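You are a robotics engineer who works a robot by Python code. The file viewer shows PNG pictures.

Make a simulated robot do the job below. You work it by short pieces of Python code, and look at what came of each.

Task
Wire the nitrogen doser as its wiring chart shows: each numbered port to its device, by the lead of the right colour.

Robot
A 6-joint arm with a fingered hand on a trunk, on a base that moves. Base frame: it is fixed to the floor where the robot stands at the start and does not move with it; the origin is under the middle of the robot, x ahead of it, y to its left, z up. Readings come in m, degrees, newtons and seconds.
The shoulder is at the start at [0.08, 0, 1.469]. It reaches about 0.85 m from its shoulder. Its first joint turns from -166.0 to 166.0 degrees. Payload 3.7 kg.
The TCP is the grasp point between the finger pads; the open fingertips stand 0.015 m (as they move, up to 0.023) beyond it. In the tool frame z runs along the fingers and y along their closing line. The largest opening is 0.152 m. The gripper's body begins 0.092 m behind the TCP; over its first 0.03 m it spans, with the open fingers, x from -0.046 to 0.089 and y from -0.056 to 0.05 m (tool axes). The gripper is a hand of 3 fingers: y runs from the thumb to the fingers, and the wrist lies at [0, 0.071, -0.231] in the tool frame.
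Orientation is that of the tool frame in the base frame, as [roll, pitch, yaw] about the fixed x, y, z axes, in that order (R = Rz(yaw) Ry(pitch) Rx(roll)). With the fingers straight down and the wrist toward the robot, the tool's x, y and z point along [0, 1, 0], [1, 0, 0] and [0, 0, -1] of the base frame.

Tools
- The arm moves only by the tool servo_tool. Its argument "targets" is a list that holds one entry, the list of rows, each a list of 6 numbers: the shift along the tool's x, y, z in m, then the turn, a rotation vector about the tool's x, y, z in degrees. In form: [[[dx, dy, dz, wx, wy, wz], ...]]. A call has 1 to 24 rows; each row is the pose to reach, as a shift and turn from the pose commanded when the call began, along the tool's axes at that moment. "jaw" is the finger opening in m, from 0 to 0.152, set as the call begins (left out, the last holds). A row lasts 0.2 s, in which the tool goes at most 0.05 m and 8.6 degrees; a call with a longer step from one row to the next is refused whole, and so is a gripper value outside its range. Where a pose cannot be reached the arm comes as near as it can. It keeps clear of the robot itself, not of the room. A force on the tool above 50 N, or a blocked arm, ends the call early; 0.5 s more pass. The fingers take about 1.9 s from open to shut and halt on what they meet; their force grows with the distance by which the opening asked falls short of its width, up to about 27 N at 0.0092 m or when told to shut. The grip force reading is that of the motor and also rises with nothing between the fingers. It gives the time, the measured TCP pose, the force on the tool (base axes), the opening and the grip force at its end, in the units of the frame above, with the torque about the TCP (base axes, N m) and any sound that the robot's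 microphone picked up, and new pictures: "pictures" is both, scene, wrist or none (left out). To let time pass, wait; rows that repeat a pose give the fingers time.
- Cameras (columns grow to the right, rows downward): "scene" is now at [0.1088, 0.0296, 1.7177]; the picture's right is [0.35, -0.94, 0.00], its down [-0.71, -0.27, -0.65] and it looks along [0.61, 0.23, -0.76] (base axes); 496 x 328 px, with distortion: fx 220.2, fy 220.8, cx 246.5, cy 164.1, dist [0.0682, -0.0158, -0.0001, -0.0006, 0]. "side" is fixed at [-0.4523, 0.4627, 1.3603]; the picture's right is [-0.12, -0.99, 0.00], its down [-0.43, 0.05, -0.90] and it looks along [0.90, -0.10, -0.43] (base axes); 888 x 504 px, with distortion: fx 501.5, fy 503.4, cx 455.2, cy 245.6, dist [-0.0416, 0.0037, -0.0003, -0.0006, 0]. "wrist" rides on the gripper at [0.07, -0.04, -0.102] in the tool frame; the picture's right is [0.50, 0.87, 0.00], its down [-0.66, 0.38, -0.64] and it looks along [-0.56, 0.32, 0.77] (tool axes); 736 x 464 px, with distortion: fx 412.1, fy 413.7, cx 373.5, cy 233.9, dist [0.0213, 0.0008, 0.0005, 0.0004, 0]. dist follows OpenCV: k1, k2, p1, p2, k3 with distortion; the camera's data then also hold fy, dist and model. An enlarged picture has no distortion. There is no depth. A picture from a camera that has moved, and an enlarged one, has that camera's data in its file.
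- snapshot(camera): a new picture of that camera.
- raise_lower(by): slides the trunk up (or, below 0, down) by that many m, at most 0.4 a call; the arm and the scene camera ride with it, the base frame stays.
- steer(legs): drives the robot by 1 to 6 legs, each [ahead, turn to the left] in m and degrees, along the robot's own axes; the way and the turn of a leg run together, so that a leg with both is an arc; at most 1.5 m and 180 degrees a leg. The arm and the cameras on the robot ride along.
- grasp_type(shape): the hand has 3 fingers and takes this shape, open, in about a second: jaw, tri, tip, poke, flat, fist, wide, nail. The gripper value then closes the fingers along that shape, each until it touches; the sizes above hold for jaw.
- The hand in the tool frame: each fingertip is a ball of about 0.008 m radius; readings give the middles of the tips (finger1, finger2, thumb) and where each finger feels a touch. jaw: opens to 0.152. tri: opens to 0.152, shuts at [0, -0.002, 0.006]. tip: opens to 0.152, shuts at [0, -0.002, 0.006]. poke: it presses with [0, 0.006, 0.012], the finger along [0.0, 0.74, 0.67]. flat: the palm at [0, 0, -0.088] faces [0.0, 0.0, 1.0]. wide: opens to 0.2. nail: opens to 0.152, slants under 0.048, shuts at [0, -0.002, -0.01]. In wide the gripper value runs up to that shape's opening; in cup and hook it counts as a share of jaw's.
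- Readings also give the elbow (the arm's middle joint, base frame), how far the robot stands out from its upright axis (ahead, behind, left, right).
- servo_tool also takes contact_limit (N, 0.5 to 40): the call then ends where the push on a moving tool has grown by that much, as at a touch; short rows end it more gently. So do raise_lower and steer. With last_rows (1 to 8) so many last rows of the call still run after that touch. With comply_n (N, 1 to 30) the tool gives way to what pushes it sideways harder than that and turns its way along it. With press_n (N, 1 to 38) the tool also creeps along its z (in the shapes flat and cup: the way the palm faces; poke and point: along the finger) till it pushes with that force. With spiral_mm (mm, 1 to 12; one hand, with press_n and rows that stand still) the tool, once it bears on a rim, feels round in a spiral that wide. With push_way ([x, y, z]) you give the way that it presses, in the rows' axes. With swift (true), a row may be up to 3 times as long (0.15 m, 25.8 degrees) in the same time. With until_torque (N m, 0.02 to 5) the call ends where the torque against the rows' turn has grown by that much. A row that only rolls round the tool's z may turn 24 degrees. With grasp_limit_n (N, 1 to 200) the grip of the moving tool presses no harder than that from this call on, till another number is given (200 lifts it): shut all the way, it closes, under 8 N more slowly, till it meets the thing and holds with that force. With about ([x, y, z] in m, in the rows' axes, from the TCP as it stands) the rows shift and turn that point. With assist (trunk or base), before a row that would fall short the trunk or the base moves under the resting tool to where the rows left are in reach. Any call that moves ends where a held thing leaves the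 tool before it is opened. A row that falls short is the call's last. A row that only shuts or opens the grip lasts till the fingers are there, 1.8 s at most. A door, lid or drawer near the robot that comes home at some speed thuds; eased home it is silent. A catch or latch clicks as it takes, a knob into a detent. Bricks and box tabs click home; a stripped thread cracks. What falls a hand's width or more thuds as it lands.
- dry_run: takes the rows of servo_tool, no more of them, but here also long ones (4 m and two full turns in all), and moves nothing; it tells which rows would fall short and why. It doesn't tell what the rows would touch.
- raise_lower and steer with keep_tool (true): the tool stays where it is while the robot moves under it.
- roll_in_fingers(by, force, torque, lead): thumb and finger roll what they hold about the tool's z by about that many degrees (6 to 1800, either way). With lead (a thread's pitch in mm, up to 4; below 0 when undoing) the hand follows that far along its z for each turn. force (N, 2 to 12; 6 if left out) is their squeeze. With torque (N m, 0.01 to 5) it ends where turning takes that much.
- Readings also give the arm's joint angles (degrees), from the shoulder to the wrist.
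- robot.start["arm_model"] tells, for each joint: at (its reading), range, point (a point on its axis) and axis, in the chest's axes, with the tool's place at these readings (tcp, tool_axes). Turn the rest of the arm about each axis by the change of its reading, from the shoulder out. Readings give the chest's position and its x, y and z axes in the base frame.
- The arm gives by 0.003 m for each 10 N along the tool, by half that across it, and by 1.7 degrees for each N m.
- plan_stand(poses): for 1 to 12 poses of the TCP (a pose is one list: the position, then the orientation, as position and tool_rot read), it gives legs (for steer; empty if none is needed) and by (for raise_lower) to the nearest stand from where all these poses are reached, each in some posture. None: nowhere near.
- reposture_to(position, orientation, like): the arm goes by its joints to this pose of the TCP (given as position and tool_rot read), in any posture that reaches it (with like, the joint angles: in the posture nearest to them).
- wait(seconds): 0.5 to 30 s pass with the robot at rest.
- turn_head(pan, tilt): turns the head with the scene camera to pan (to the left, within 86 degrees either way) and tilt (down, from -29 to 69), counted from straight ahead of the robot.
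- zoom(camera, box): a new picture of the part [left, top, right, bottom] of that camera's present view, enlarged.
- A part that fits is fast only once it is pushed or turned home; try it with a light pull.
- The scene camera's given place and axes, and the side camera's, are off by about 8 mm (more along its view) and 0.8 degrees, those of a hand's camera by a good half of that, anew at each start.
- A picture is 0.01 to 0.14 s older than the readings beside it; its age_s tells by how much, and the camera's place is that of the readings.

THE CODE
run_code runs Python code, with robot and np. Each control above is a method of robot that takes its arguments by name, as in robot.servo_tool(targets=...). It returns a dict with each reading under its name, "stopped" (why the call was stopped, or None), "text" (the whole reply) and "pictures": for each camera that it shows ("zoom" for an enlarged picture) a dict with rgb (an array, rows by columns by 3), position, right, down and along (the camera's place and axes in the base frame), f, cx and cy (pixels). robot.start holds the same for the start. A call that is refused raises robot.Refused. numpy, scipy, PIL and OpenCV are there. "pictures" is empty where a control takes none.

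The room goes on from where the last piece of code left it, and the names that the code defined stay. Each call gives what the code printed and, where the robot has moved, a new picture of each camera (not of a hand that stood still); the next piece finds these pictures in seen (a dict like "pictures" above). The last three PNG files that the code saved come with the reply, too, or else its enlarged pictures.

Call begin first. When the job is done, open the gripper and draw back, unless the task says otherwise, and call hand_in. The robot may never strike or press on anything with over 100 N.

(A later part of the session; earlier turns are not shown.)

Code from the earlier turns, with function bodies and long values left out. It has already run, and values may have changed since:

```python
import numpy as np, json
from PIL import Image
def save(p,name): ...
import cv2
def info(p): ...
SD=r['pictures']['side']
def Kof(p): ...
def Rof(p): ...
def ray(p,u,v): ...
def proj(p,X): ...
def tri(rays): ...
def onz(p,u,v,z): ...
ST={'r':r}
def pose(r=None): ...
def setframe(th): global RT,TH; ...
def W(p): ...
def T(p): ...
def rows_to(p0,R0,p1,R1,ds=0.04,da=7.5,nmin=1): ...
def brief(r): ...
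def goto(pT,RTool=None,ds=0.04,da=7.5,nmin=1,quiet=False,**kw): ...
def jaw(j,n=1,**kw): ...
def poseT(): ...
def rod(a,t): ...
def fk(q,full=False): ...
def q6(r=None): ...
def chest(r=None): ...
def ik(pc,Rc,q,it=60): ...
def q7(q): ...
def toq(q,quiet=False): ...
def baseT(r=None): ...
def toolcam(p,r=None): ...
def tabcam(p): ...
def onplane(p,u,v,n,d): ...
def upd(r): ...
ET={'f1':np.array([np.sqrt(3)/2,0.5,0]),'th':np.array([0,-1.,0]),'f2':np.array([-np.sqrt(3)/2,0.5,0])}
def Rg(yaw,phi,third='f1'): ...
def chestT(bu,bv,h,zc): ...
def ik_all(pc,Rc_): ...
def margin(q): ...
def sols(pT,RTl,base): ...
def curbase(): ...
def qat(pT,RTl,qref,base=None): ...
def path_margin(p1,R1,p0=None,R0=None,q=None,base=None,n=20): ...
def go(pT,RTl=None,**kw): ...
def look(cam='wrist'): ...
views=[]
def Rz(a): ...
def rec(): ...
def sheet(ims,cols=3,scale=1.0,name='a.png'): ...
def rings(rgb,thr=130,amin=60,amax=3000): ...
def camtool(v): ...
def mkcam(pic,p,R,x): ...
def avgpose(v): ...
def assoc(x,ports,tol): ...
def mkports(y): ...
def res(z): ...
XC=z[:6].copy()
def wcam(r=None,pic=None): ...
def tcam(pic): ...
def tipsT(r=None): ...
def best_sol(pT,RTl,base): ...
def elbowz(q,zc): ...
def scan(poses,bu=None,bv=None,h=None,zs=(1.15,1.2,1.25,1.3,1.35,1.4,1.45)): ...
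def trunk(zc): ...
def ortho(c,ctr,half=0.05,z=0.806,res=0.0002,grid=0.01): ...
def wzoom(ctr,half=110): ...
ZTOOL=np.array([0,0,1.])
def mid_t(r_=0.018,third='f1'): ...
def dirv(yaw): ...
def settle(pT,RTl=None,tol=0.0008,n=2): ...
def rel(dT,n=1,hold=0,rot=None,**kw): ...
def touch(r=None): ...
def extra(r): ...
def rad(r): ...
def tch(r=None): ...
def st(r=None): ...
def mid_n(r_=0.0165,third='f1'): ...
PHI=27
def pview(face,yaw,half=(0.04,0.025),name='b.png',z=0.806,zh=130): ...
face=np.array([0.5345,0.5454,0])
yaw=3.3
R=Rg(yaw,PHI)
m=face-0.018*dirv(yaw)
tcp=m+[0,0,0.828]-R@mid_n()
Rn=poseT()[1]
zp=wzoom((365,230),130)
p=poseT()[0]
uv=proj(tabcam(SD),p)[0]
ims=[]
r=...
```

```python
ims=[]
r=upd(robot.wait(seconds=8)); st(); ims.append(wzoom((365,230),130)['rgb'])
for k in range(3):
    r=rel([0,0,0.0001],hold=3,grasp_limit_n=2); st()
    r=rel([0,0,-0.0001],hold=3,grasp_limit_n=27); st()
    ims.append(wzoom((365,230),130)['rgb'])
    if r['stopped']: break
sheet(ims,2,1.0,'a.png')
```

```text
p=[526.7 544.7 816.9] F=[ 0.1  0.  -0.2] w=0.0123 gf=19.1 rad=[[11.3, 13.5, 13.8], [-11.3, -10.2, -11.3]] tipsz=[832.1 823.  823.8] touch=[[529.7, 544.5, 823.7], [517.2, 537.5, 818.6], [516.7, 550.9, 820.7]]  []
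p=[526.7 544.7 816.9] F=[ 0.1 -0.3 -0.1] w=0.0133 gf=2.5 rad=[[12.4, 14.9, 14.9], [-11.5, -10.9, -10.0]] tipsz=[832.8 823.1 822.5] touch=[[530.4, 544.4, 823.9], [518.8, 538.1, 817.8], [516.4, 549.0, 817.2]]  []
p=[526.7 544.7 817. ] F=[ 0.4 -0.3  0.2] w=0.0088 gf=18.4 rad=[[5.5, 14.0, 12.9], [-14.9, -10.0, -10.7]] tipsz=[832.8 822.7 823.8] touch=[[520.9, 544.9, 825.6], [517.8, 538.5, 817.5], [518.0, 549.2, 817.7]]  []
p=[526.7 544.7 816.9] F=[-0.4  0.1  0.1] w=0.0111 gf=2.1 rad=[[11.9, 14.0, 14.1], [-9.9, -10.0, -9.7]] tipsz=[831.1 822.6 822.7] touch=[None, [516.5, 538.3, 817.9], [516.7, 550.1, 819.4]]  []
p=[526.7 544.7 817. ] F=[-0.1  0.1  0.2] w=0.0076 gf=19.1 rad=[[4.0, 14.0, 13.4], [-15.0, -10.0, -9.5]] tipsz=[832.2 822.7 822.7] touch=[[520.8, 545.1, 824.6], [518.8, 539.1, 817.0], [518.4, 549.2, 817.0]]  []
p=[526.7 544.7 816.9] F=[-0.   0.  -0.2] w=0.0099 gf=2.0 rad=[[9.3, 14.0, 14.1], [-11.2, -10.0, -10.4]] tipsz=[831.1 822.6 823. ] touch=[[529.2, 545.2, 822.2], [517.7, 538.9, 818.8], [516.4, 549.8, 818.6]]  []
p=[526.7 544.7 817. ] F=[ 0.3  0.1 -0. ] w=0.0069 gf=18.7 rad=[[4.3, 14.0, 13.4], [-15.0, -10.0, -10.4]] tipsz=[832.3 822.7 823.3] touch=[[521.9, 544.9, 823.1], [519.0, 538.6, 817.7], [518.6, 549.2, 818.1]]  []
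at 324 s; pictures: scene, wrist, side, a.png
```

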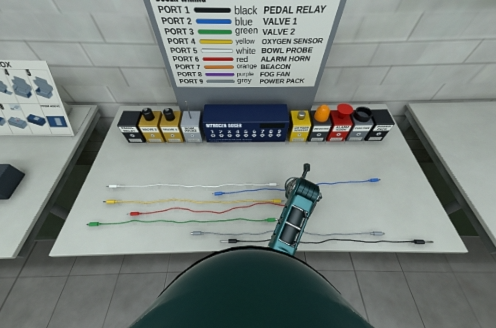

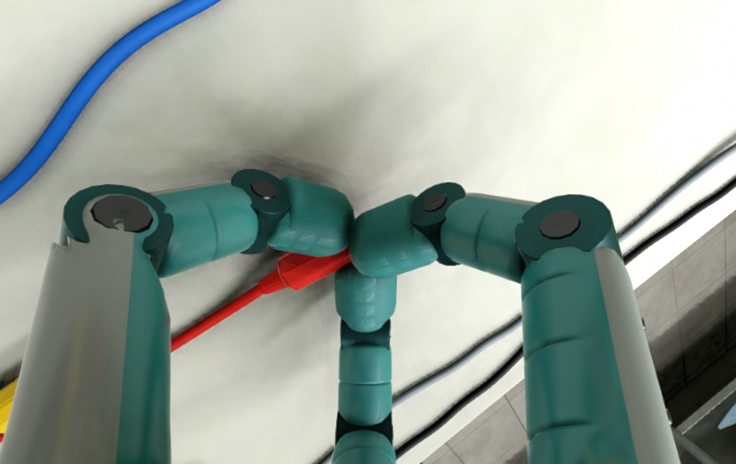

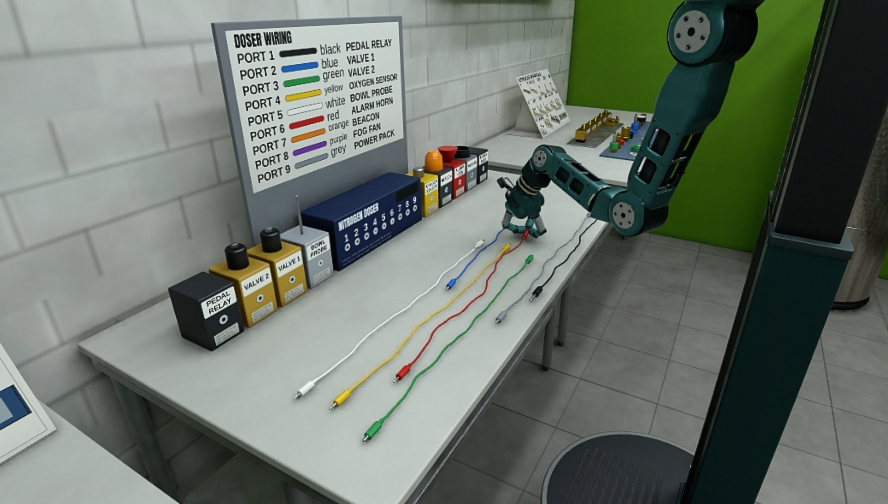

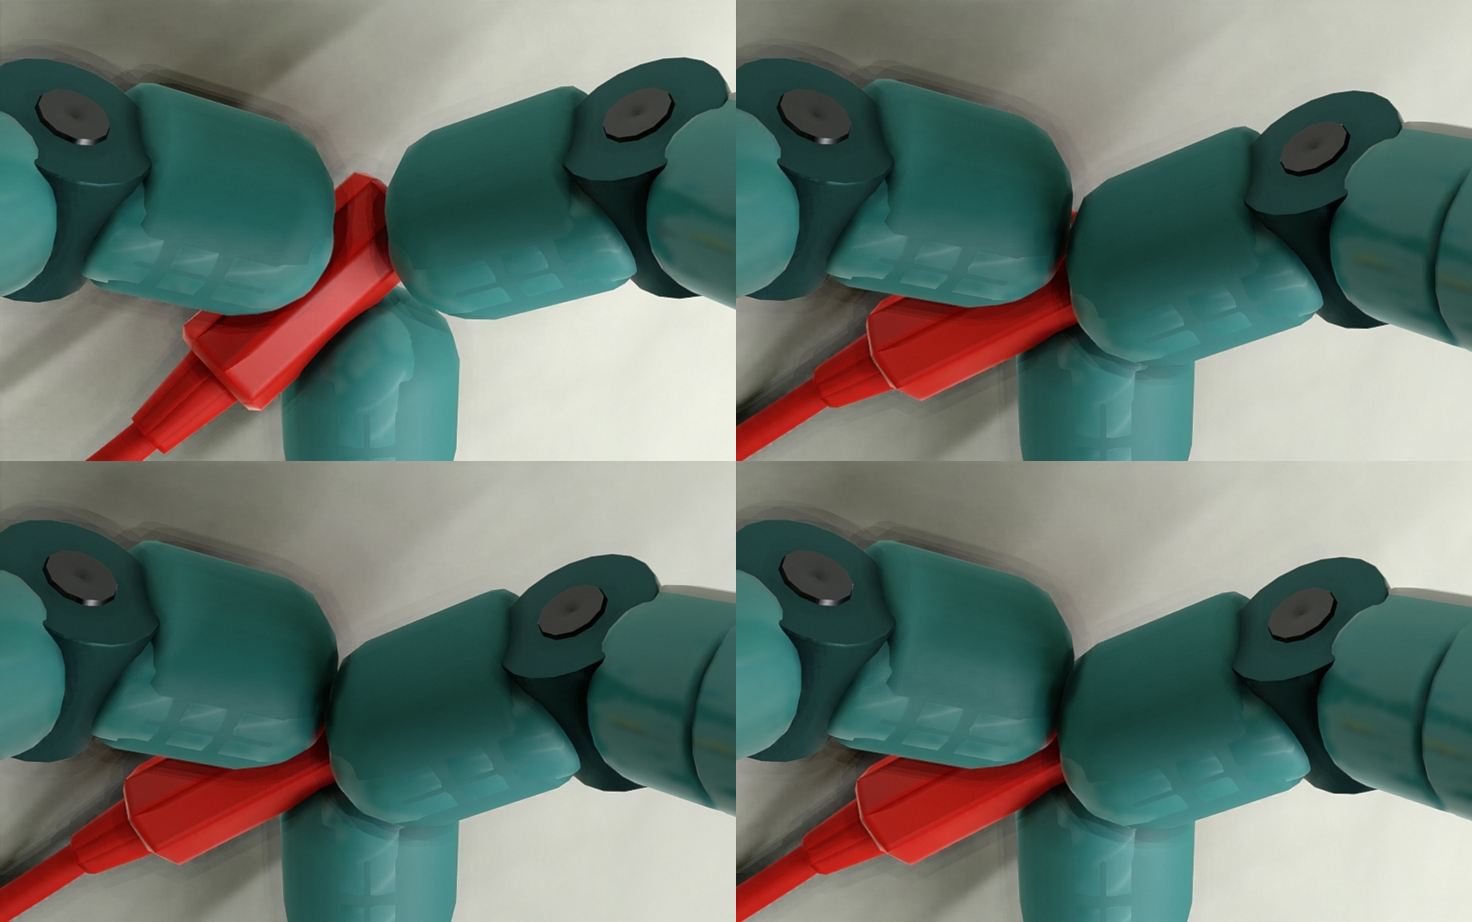

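```python
r=rel([0,0,-0.014],n=7,contact_limit=2.5); st()
r=jaw(0.028,n=3,grasp_limit_n=6); st()
r=rel([0,0.025,0.06],n=3) if False else rel([0,0,0.03],n=2)
face=np.array([0.53,0.545,0]); R=Rg(3,30)
go(face+[-0.005,0.04,0.87],R)
cz=pview(face,0)
```

```text
p=[527.3 545.4 809.3] F=[1.5 0.3 2.1] w=0.0067 gf=24.1 rad=[[4.3, 13.3, 13.4], [-15.0, -10.2, -10.4]] tipsz=[824.6 815.6 815.6] touch=[[521.2, 544.3, 816.6], [518.7, 539.7, 809.9], [518.2, 549.5, 809.8]] stopped in row 6: the force on the tool changed by as much as was asked; the commanded pose now lies on the row's line, as far along as the tool got []
p=[527.4 545.5 809.1] F=[-0.1  0.2  0.1] w=0.0268 gf=0.0 rad=[[22.1, 21.8, 21.8], [-9.7, -10.6, -9.8]] tipsz=[827.7 813.5 812.9] touch=None  []
t=328.7 T=[0.5245 0.5863 0.8693] F=[-0.4 -0.9 -0.2] w=0.0268 gf=0.0 J=[21.7, 15.2, 0.0, 99.3, 7.9, -81.1, 117.3]
at 329 s; pictures: scene, wrist, side, b.png
```

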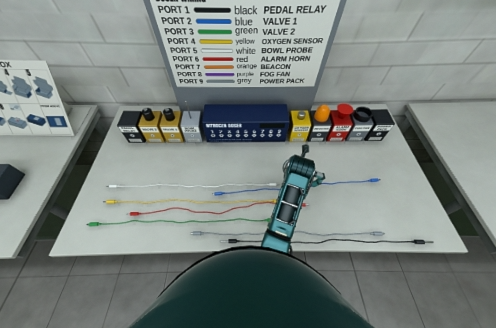

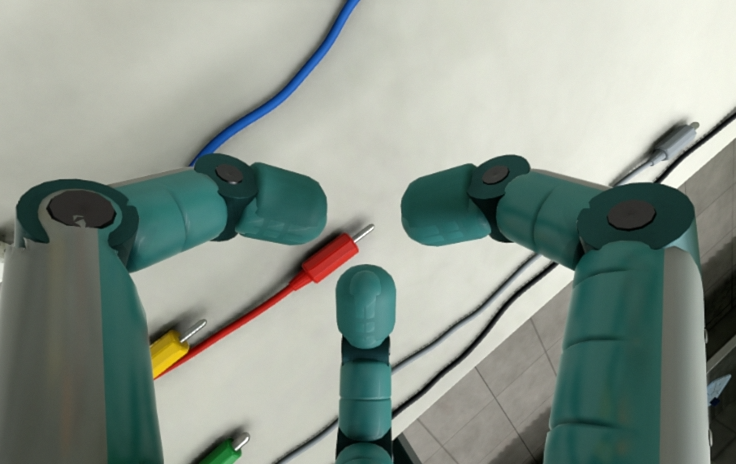

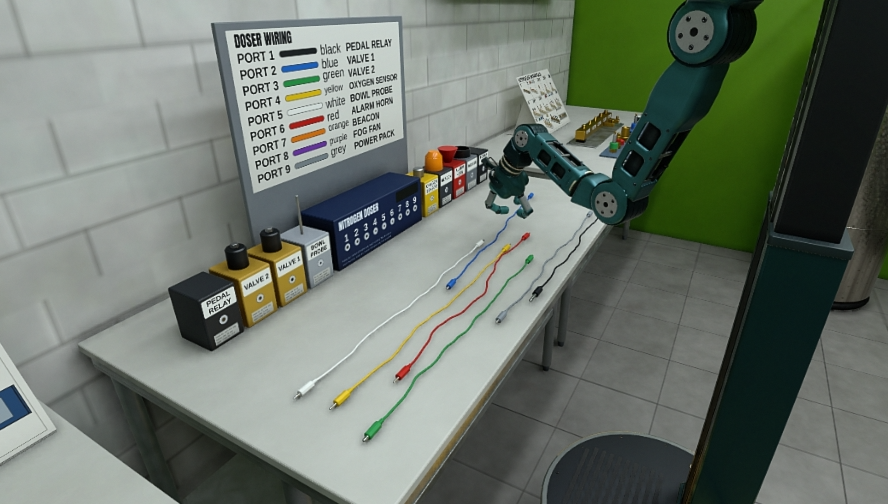

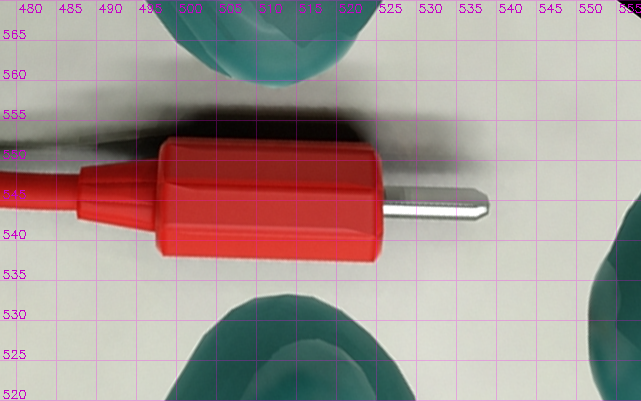

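```python
v=views[8]; c=mkcam(v['pic'],*avgpose(v),XC)
g=np.asarray(v['pic']['rgb']).astype(float)
for col in (200,300,450,550):
    print(col,[int(g[r_,col,2]) for r_ in range(296,312)], [int(g[r_,col,2]) for r_ in range(126,136)])
for uv in [(200,304),(450,306),(200,131),(450,131)]: print(onplane(c,*uv,[0,1,0],0.854))
for uv in [(200,341),(450,342)]: print('back top',onz(c,*uv,0.908))
t0=ST['r']['t']
r=upd(robot.steer(legs=[[0.06,0]],keep_tool=True)); print(brief(r),baseT(),r['t']-t0)
```

```text
200 [65, 65, 65, 65, 66, 73, 81, 94, 103, 113, 95, 79, 80, 86, 87, 85] [133, 120, 116, 94, 50, 25, 32, 38, 40, 44]
300 [67, 66, 66, 66, 68, 71, 81, 98, 107, 117, 100, 80, 78, 85, 87, 85] [126, 119, 112, 95, 74, 32, 26, 34, 37, 40]
450 [68, 67, 65, 66, 66, 69, 71, 81, 95, 102, 110, 94, 77, 79, 84, 87] [122, 114, 111, 105, 86, 41, 26, 35, 37, 39]
550 [66, 66, 67, 65, 66, 66, 68, 72, 79, 97, 103, 109, 93, 90, 81, 87] [130, 117, 118, 113, 73, 29, 28, 37, 39, 40]
[0.3968 0.854  0.9271]
[0.2526 0.854  0.9272]
[0.4197 0.854  0.8034]
[0.2439 0.854  0.802 ]
back top [0.4847 1.0747 0.908 ]
back top [0.2155 1.0701 0.908 ]
t=331.0 T=[0.524  0.5842 0.8695] F=[ 0.8 -1.   0.4] w=0.0268 gf=0.0 J=[25.7, 6.3, 0.0, 111.7, 10.1, -85.1, 114.2] (np.float64(0.30648382564621396), np.float64(0.15167908431046495), np.float64(-0.30000000000000426)) 1.8999999999999773
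at 331 s; pictures: scene, wrist, side
```

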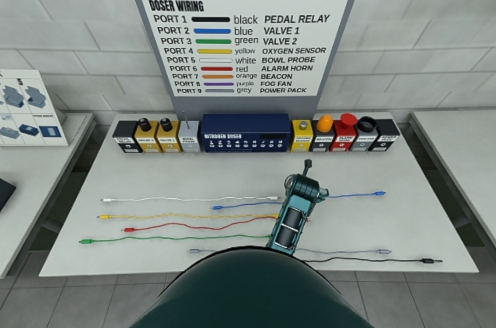

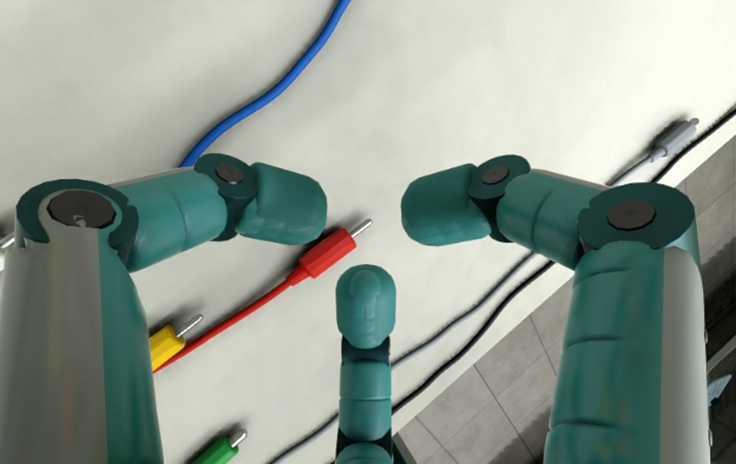

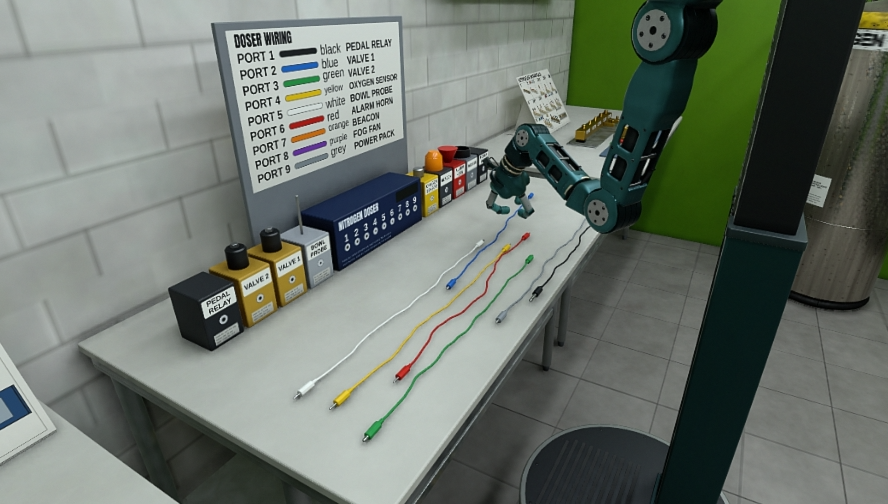

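```python
def Rr(yaw,phi,roll=0,third='f1'): return rod(dirv(yaw),np.radians(roll))@Rg(yaw,phi,third)
YI=90.35
zs=(1.15,1.2,1.25,1.3,1.35,1.4,1.45)
scan([([0.3,0.83,0.925],Rg(YI,15)),([0.3,0.83,0.93],Rg(YI,48))],zs=zs)
print()
scan([([0.3,0.835,0.855],Rr(YI,65,38)),([0.3,0.835,0.855],Rr(YI,65,-38)),([0.3,0.835,0.855],Rr(YI,65,0))],zs=zs)
print()
scan([([0.52,0.545,0.805],Rg(0,33)),([0.52,0.545,0.88],Rg(0,33))],zs=zs)
```

```text
1.15  | m  -8 e1.06 [   5   69   51   41 -123   71] | m   1 e0.93 [   7   44   97   41 -114   64]
1.2  | m  -4 e1.08 [   5   64   50   38 -119   67] | m   7 e0.96 [   7   39   95   39 -108   59]
1.25  | m   1 e1.11 [   5   61   46   36 -114   63] | m  13 e0.99 [   7   34   91   38 -102   54]
1.3  | m   9 e1.16 [   5   59   38   34 -106   57] | m  20 e1.02 [  7  31  86  37 -95  48]
1.35  |   none       | m  28 e1.07 [  7  29  79  37 -87  43]
1.4  |   none       | m  36 e1.11 [  7  28  69  37 -79  36]
1.45  |   none       | m  45 e1.17 [  7  29  56  40 -70  29]

1.15  | m  38 e0.85 [ 16  24  88  76 -77  46] | m  21 e0.86 [ -5  27 102   1 -94  33] | m  26 e0.86 [  7  26 100  39 -89  44]
1.2  | m  40 e0.90 [ 16  23  79  78 -75  36] | m  30 e0.90 [ -5  23  96   1 -85  32] | m  34 e0.90 [  7  23  94  40 -81  38]
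1.25  | m  42 e0.95 [ 16  23  68  81 -73  24] | m  40 e0.94 [ -5  20  89   1 -75  32] | m  41 e0.94 [  7  21  86  41 -74  32]
1.3  | m  44 e1.01 [ 16  26  53  85 -71  11] | m  50 e0.99 [ -5  19  79   1 -65  32] | m  49 e0.99 [  7  20  76  44 -66  24]
1.35  | m  12 e1.11 [ 16  39  14  94 -71 -16] | m  62 e1.04 [ -5  20  67   1 -53  32] | m  57 e1.04 [  7  21  63  48 -58  15]
1.4  |   none       | m  48 e1.10 [ -5  24  50   1 -40  32] | m  42 e1.11 [  7  26  44  57 -49   0]
1.45  |   none       |   none       |   none      

1.15  | m   4 e0.82 [  25   11  134    6 -111  119] | m -13 e0.85 [  25   24  140    7 -128  121]
1.2  | m  16 e0.86 [ 25   5 129   6 -99 118] | m  -2 e0.88 [  25   15  136    6 -117  120]
1.25  | m  25 e0.91 [ 25   0 122   6 -87 116] | m  10 e0.92 [  25    8  132    6 -105  118]
1.3  | m  34 e0.96 [ 25  -2 113   6 -76 115] | m  22 e0.96 [ 25   2 125   6 -93 117]
1.35  | m  44 e1.01 [ 25  -3 103   6 -65 114] | m  29 e1.01 [ 25  -1 118   6 -82 116]
1.4  | m  55 e1.06 [ 25  -3  92   7 -54 113] | m  39 e1.06 [ 25  -3 108   6 -71 115]
1.45  | m  61 e1.11 [ 25  -1  78   8 -43 111] | m  49 e1.11 [ 25  -3  98   7 -60 113]
at 331 s; pictures: none, as the robot has not moved
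```

```python
go([0.45,0.68,0.90],Rg(30,35)); trunk(1.31)
r=jaw(0.011,n=3); print(rad(r))
for roll,ph in ((-38,65),(38,65)):
    R=Rr(YI,ph,roll)
    go([0.42,0.79,0.92],R,quiet=True)
    go([0.42,0.79,0.875],R,quiet=True)
    r=go([0.42,0.79,0.825],R,ds=0.0025,contact_limit=2,quiet=True); st(); print(r.get('touch'))
    p,Rn=poseT(); print('pair line',p+Rn@mid_n(0.014))
    p=poseT()[0]; uv=proj(tabcam(SD),p)[0]; z_=robot.zoom(camera='side',box=[uv[0]-70,uv[1]-50,uv[0]+90,uv[1]+40]); save(z_['pictures']['zoom'],'a.png' if roll<0 else 'b.png')
    rel([0,0,0.06],n=2)
```

```text
t=332.6 T=[0.4487 0.6802 0.9014] F=[-0.7  1.  -0.7] w=0.0268 gf=0.1 J=[14.2, 13.0, 0.0, 107.9, 15.4, -88.2, 99.0]
[[0.0139, 0.0135, 0.0144], [-0.0092, -0.0109, -0.0101]]
t=342.4 T=[0.4198 0.7898 0.8465] F=[-0.3  0.1  0.2] w=0.0106 gf=0.0 J=[13.4, 13.0, 0.0, 85.1, 12.2, -66.5, 11.7] STOP:stopped in row 14: the force on the tool changed by as much as was asked; the commanded pose now lies on the row's line, as far along as the tool got
p=[419.8 789.8 846.5] F=[-0.3  0.1  0.2] w=0.0106 gf=0.0 rad=[[13.9, 13.5, 14.4], [-9.2, -10.9, -10.1]] tipsz=[859.3 852.8 837.1] touch=[None, None, [385.5, 737.9, 799.9]] stopped in row 14: the force on the tool changed by as much as was asked; the commanded pose now lies on the row's line, as far along as the tool got []
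[None, None, [-0.003, -0.0667, -0.0398]]
pair line [0.4212 0.7778 0.8449]
Traceback (most recent call last):
  File "code48", line 7, in <module>
    r=go([0.42,0.79,0.825],R,ds=0.0025,contact_limit=2,quiet=True); st(); print(r.get('touch'))
  File "code20", line 19, in go
    if m<1 or j>40: raise RuntimeError(f'path bad margin {m:.1f} jump {j:.1f} q {q}')
                    ^^^^^^^^^^^^^^^^^^^^^^^^^^^^^^^^^^^^^^^^^^^^^^^^^^^^^^^^^^^^^^^^^
RuntimeError: path bad margin -999.0 jump 999.0 q [ 33.7873  38.4576  19.0964  83.1044 -85.64   -11.581 ]
at 346 s; pictures: scene, wrist, side, a.png
```

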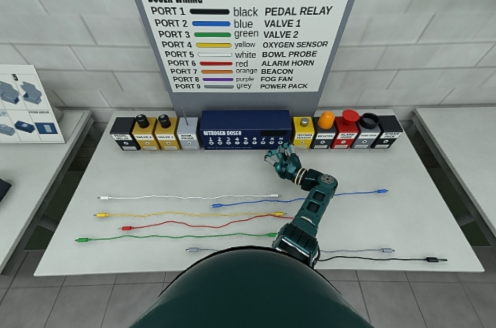

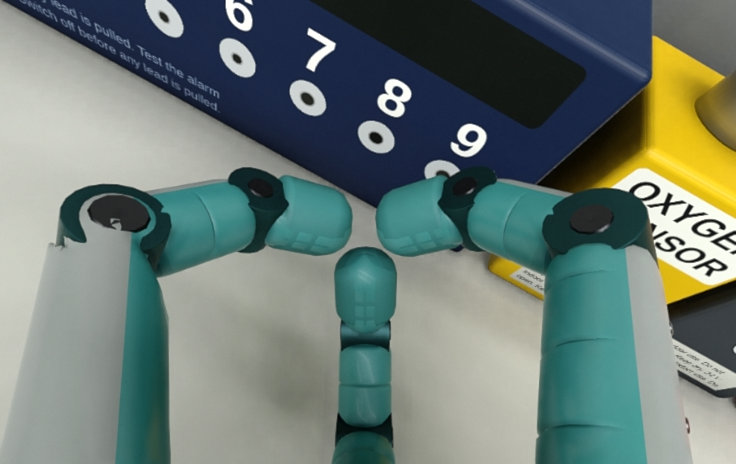

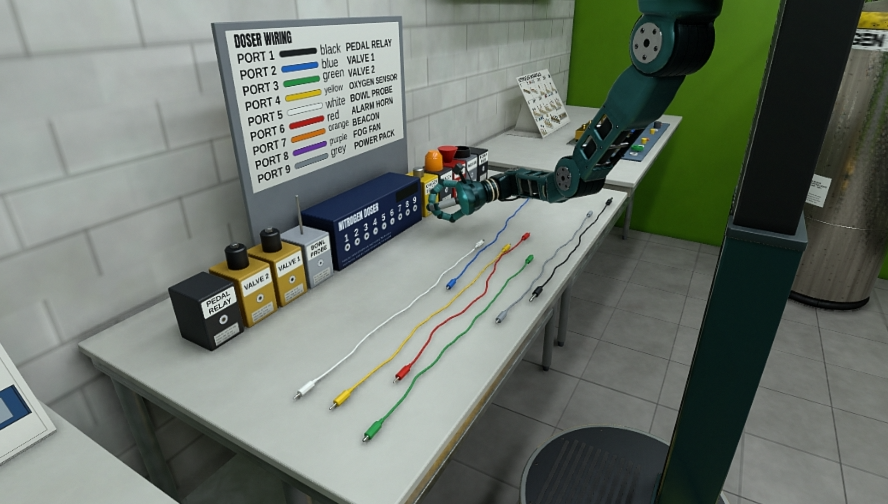

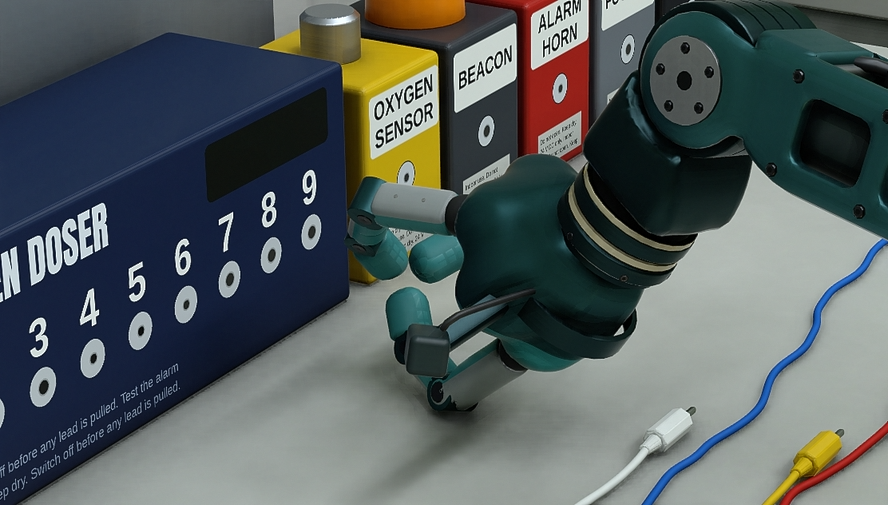

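```python
go([0.42,0.74,0.93],Rr(80,50,0),quiet=True)
go([0.48,0.62,0.90],Rg(20,33),quiet=True)
r=jaw(0.028,n=3)
face=np.array([0.5255,0.5447,0]); yaw=-1.5
def viewpose(face,yaw,phi=32):
    d=dirv(yaw); l=dirv(yaw+90)
    return np.array([face[0],face[1],0.868])-0.003*d+0.04*l, Rg(yaw,phi)
go(*viewpose(face,yaw))
cz=pview(face,yaw)
```

```text
t=352.5 T=[0.5234 0.5834 0.8683] F=[ 0.4 -0.4  0.6] w=0.0264 gf=0.1 J=[23.3, 7.3, 0.0, 113.9, 4.8, -86.6, 119.5]
at 353 s; pictures: scene, wrist, side, b.png
```

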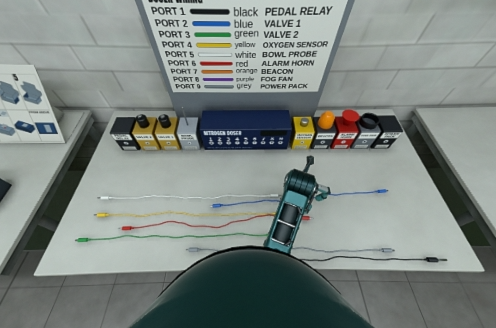

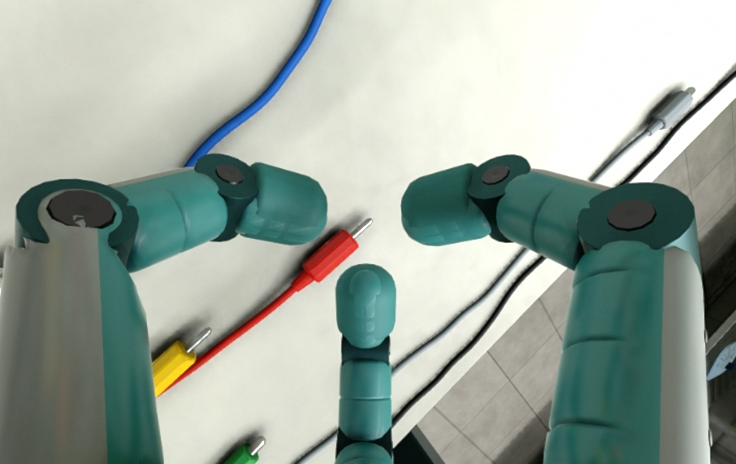

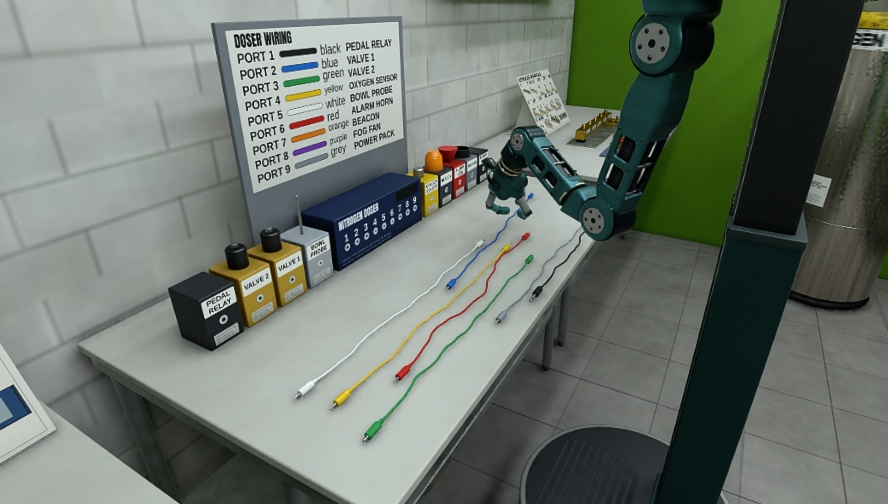

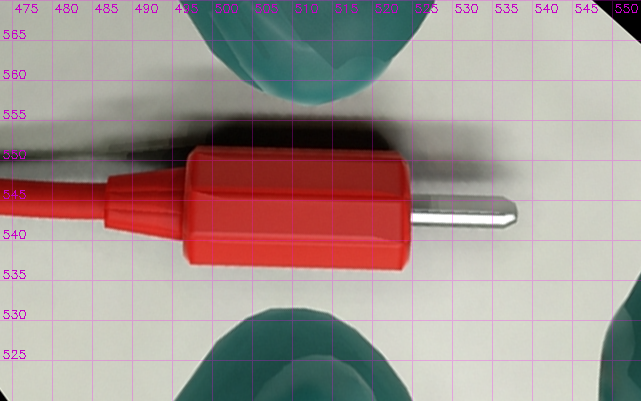

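```python
def avgnow():
    r=ST['r']
    if 'wrist' in r.get('pictures',{}): return avgpose({'pose':poseT(),'pic':r['pictures']['wrist']})
    return poseT()
def relto(p0,R0,p1,R1,ds=0.04,da=7.5,hold=0,**kw):
    rows=rows_to(p0,R0,np.array(p1),R1,ds,da); rows+=[rows[-1]]*hold
    return upd(robot.servo_tool(targets=[rows],**kw))
def plug_lines(face,d,up,pin=0.014,pr=0.00175):
    d=np.array(d,float); up=np.array(up,float); up=up-d*(up@d); up/=np.linalg.norm(up); l=np.cross(up,d); L=[]
    ro=0.006/np.cos(np.pi/8)
    ring=lambda s,r_:[face+d*s+r_*(np.cos(a)*up+np.sin(a)*l) for a in np.radians(22.5+45*np.arange(9))]
    A=ring(-0.0005,ro);B=ring(-0.0275,ro)
    L+=[A,B,ring(pin-0.001,pr),ring(0,pr),ring(-0.039,0.0027)]
    L+=[[face-0.045*d,face+pin*d]]
    return L
def draw(c,L,col=(0,255,255),im=None):
    im=np.ascontiguousarray(np.asarray(c['rgb']).astype(np.uint8)).copy() if im is None else im
    for l in L:
        uv=proj(c,np.array(l)); cv2.polylines(im,[np.round(uv*16).astype(np.int32)],False,col,1,cv2.LINE_AA,4)
    return im
G={}
def pick_down(face,yaw,phi=32,back=0.022,pin=0.014,pr=0.00175):
    p0,R0=avgnow(); R=Rg(yaw,phi); d=dirv(yaw)
    m=np.array([face[0],face[1],0.824])-back*d; tcp=m-R@mid_n(0.0145)
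    hi=tcp+[0,0,0.012]
    relto(p0,R0,hi,R); relto(hi,R,tcp,R)
    r=rel([0,0,-0.020],n=10,contact_limit=3)
    Rn=poseT()[1]
    r=upd(robot.servo_tool(targets=[[[0,0,0,0,0,0]]*3],press_n=4,push_way=list(map(float,Rn.T@[0,0,-1])),pictures='wrist')); st()
    G.update(phi=phi,back=back,pin=pin,pr=pr,yaw=yaw)
    # expected plug in tool frame (if centred)
    p,Rn=avgnow(); mm=p+Rn@mid_n(0.0145); f=np.array([mm[0],mm[1],0.806])+back*d
    print('planned face',face[:2],'centred face',f[:2],'tips z',tipsT()[:,2])
    zp=wzoom((365,230),130); cz=wcam(pic=zp)
    Image.fromarray(draw(cz,plug_lines(f,d,[0,0,1],pin,pr))).save('a.png')
    G['face_t']=Rn.T@(f-p); G['d_t']=Rn.T@d; G['up_t']=Rn.T@[0,0,1]
def inhand(name='b.png',half=130,ctr=(365,230)):
    zp=wzoom(ctr,half); c=tcam(zp)
    Image.fromarray(draw(c,plug_lines(G['face_t'],G['d_t'],G['up_t'],G['pin'],G['pr']))).save(name); return c
def pick_close():
    r=rel([0,0,-0.0018],hold=5,jaw=0.0,grasp_limit_n=5); st()
    p,Rn=poseT(); mm=p+Rn@mid_n(0.0145); f=np.array([mm[0],mm[1],0.806])+G['back']*dirv(G['yaw']); G['face_t']=Rn.T@(f-p)
    r=rel([0,0,0.016],n=4,hold=1); st()
    inhand()
face=np.array([0.5243,0.5437,0])
pick_down(face,-1.5)
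pick_close()
```

```text
p=[514.7 544.6 807.2] F=[ 0.3 -0.   3.2] w=0.0274 gf=0.0 rad=[[21.8, 22.0, 21.4], [-9.2, -9.7, -10.0]] tipsz=[826.5 809.4 810.1] touch=[None, [486.0, 506.2, 800.4], [489.3, 582.7, 800.1]]  []
planned face [0.5243 0.5437] centred face [0.5248 0.5437] tips z [0.8265 0.8094 0.8101]
p=[514.3 545.4 805.8] F=[ 0.2 -0.7  5.9] w=0.0131 gf=4.9 rad=[[12.1, 14.5, 15.2], [-11.9, -10.4, -9.8]] tipsz=[822.3 810.7 810.1] touch=[[515.5, 545.6, 813.2], [504.8, 540.0, 804.8], [503.8, 550.9, 805.4]]  []
p=[514.5 544.6 818.7] F=[-0.6  0.1  0.4] w=0.0122 gf=3.3 rad=[[11.7, 15.2, 15.2], [-10.4, -10.7, -9.8]] tipsz=[833.7 823.5 823. ] touch=[[518.1, 546.2, 824.5], [505.1, 540.0, 817.6], [503.1, 550.8, 818.8]]  []
at 360 s; pictures: scene, wrist, side, a.png, b.png
```

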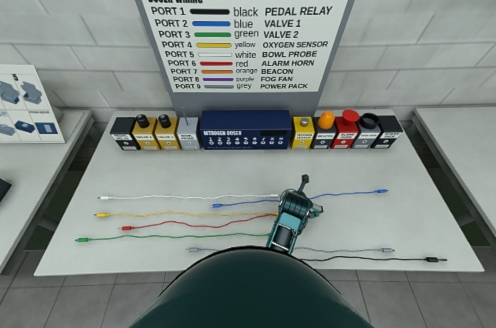

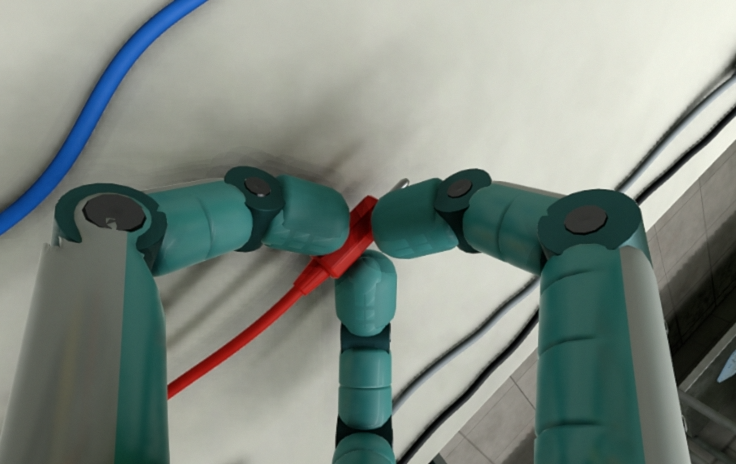

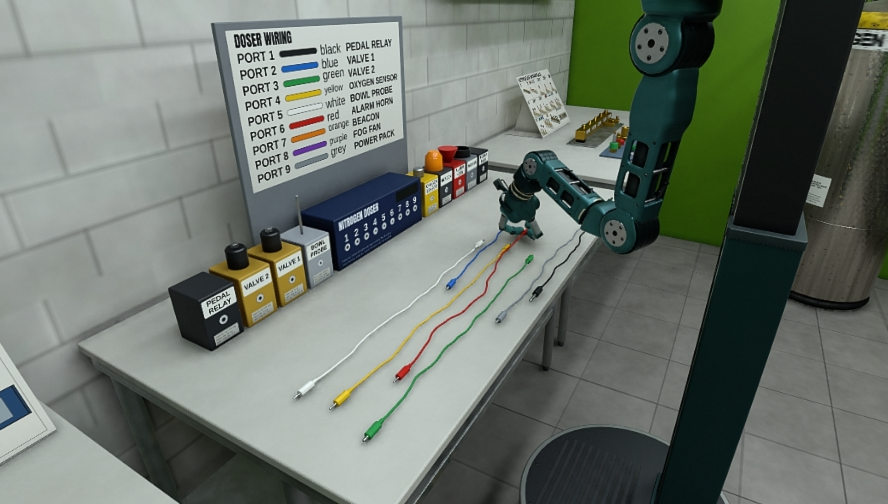

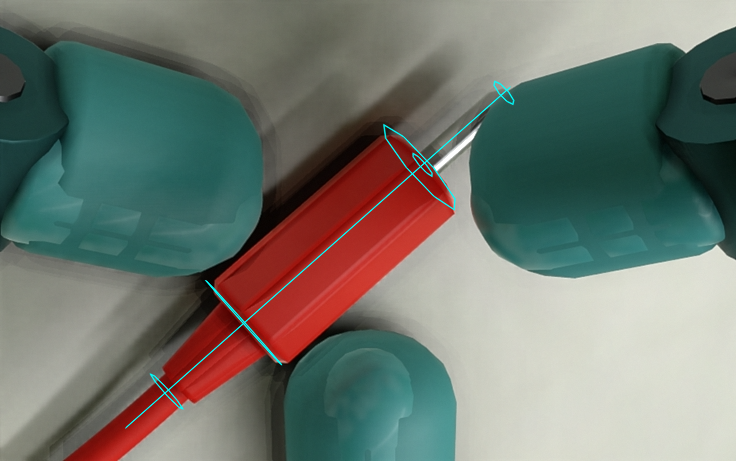

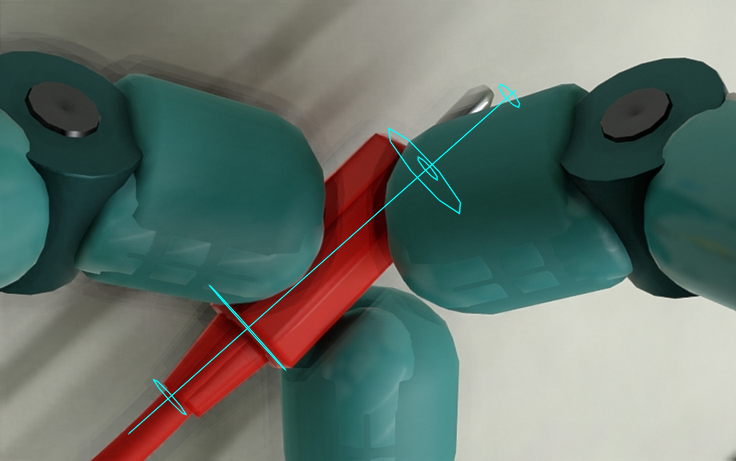

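```python
E1=ET['f1']; LAT=np.cross(ZTOOL,E1)   # tool-frame lateral axis
def ez(X): return np.array([X@E1,X@LAT,X[2]])
def est2(c,tip,tail,lat=0.0):
    A=onplane(c,*tip,LAT,lat); B=onplane(c,*tail,LAT,lat); d=(A-B)/np.linalg.norm(A-B)
    print('tip',ez(A)*1000,'tail',ez(B)*1000,'len',np.linalg.norm(A-B)*1000,'phi',np.degrees(np.arctan2(d[2],d@E1)))
    return A,d
def sethand(A,d):
    G['d_t']=d; G['face_t']=A-G['pin']*d; G['up_t']=np.cross(LAT,d)*np.sign(np.cross(LAT,d)@E1)
def tip_t(): return G['face_t']+G['pin']*G['d_t']
c=inhand(); A,d=est2(c,(492,90),(180,403)); sethand(A,d)
r=rel([0,0,0.03],n=2,hold=2,grasp_limit_n=9); st()
go([0.47,0.60,0.90],Rg(25,30),ds=0.02,da=5)
go([0.36,0.72,0.93],Rg(75,22),ds=0.02,da=5)
R=Rg(YI,18)
go(np.array([0.335,0.835,0.921])-R@tip_t(),R,ds=0.02,da=5); st()
c=inhand('a.png')
def szoom(P,name='b.png',hw=50,cam='side'):
    cc=tabcam(SD) if cam=='side' else tabcam(robot.snapshot(camera='scene')['pictures']['scene'])
    uv=proj(cc,P)[0]; k=0.568 if cam=='side' else 0.66
    z_=robot.zoom(camera=cam,box=[uv[0]-hw,uv[1]-hw*k,uv[0]+hw,uv[1]+hw*k])['pictures']['zoom']
    if name: save(z_,name)
    return tabcam(z_)
szoom([0.335,0.835,0.925],hw=74)
```

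```text
tip [18.0068 -0.     15.0796] tail [-22.3454   0.     -16.8386] len 51.44975882529541 phi 38.343586742796994
p=[516.5 546.2 849.5] F=[ 0.3  0.4 -0.4] w=0.0108 gf=6.1 rad=[[9.8, 14.6, 15.2], [-11.4, -10.0, -9.8]] tipsz=[864.4 854.4 853.8] touch=[[519.4, 548.0, 854.5], [506.9, 540.7, 847.7], [507.2, 551.3, 848.6]]  []
t=363.4 T=[0.4681 0.5996 0.9018] F=[-0.5 -0.5 -0.6] w=0.0104 gf=6.6 J=[22.7, 7.2, 0.0, 122.9, 20.7, -100.8, 102.0]
Traceback (most recent call last):
  File "code51", line 13, in <module>
    go([0.36,0.72,0.93],Rg(75,22),ds=0.02,da=5)
    ~~^^^^^^^^^^^^^^^^^^^^^^^^^^^^^^^^^^^^^^^^^
  File "code20", line 19, in go
    if m<1 or j>40: raise RuntimeError(f'path bad margin {m:.1f} jump {j:.1f} q {q}')
                    ^^^^^^^^^^^^^^^^^^^^^^^^^^^^^^^^^^^^^^^^^^^^^^^^^^^^^^^^^^^^^^^^^
RuntimeError: path bad margin -4.0 jump 2.2 q [  13.5154   30.0022   95.7283   39.5092 -118.9521   76.2889]
at 363 s; pictures: scene, wrist, side, b.png
```

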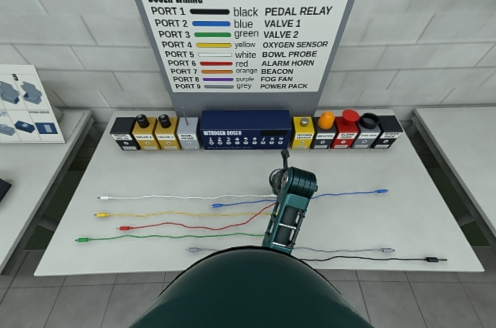

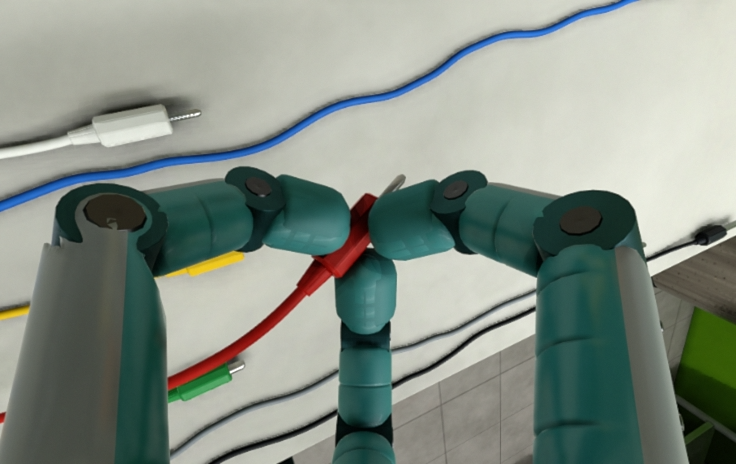

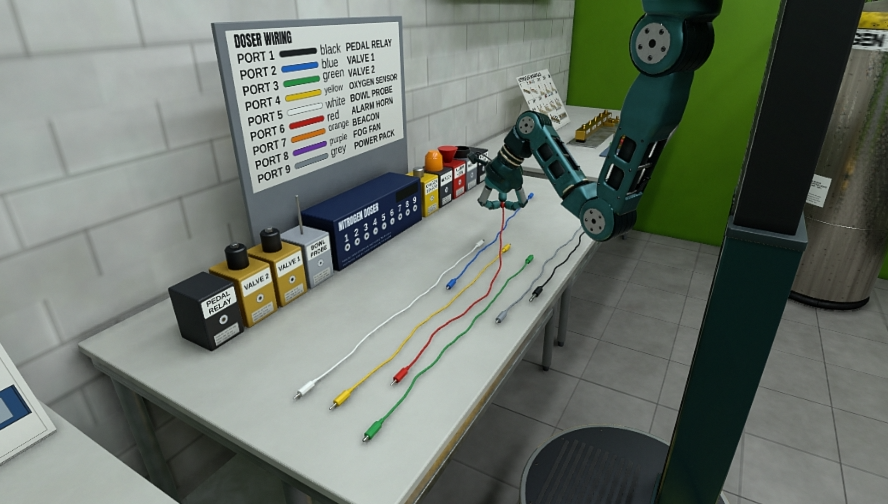

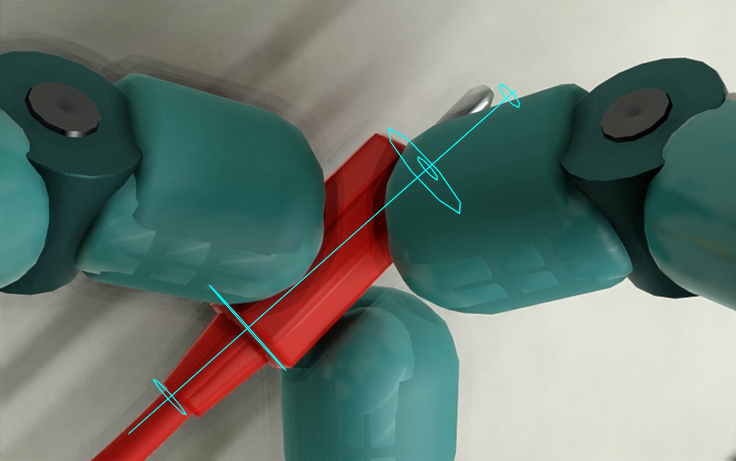

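```python
go([0.40,0.70,0.88],Rg(50,45),ds=0.02,da=5)
go([0.39,0.71,0.84],Rg(50,48),ds=0.02,da=5)
ims=[wzoom((365,230),130)['rgb']]
for g in (14,20,27):
    r=rel([0,0,0.0002],hold=5,grasp_limit_n=g); st()
    zp=wzoom((365,230),130); ims.append(zp['rgb'])
    if r['stopped']: break
sheet(ims,2,1.0,'a.png')
```

```text
t=365.3 T=[0.4006 0.7025 0.8792] F=[-0.2  0.9  0.4] w=0.0105 gf=6.5 J=[9.5, 7.6, 0.0, 109.7, 18.6, -81.7, 80.1]
t=366.4 T=[0.389  0.7067 0.8389] F=[ 0.9 -0.1  0.2] w=0.0105 gf=6.2 J=[7.0, 5.1, 0.0, 102.5, 17.6, -70.0, 77.2]
p=[389.3 706.7 839.1] F=[ 0.   0.1 -0.3] w=0.0097 gf=10.0 rad=[[10.3, 14.6, 14.1], [-10.7, -10.0, -9.8]] tipsz=[853.9 840.8 840.3] touch=[[388.5, 708.2, 843.1], [387.8, 696.4, 835.4], [378.7, 703.2, 835.8]]  []
p=[390.4 707.4 839.7] F=[0.1 0.1 0.2] w=0.0093 gf=14.0 rad=[[9.0, 14.6, 14.1], [-11.6, -10.0, -9.8]] tipsz=[854.2 841.4 840.9] touch=[[389.5, 706.5, 844.9], [388.2, 697.4, 835.6], [380.4, 704.2, 836.5]]  []
p=[390.4 707.4 839.7] F=[-0.  -0.1 -0.2] w=0.0089 gf=18.7 rad=[[9.0, 14.6, 14.1], [-11.6, -10.0, -9.8]] tipsz=[854.2 841.4 840.9] touch=[[389.8, 707.4, 845.1], [388.9, 697.4, 836.7], [380.4, 704.0, 836.4]]  []
at 371 s; pictures: scene, wrist, side, a.png
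```

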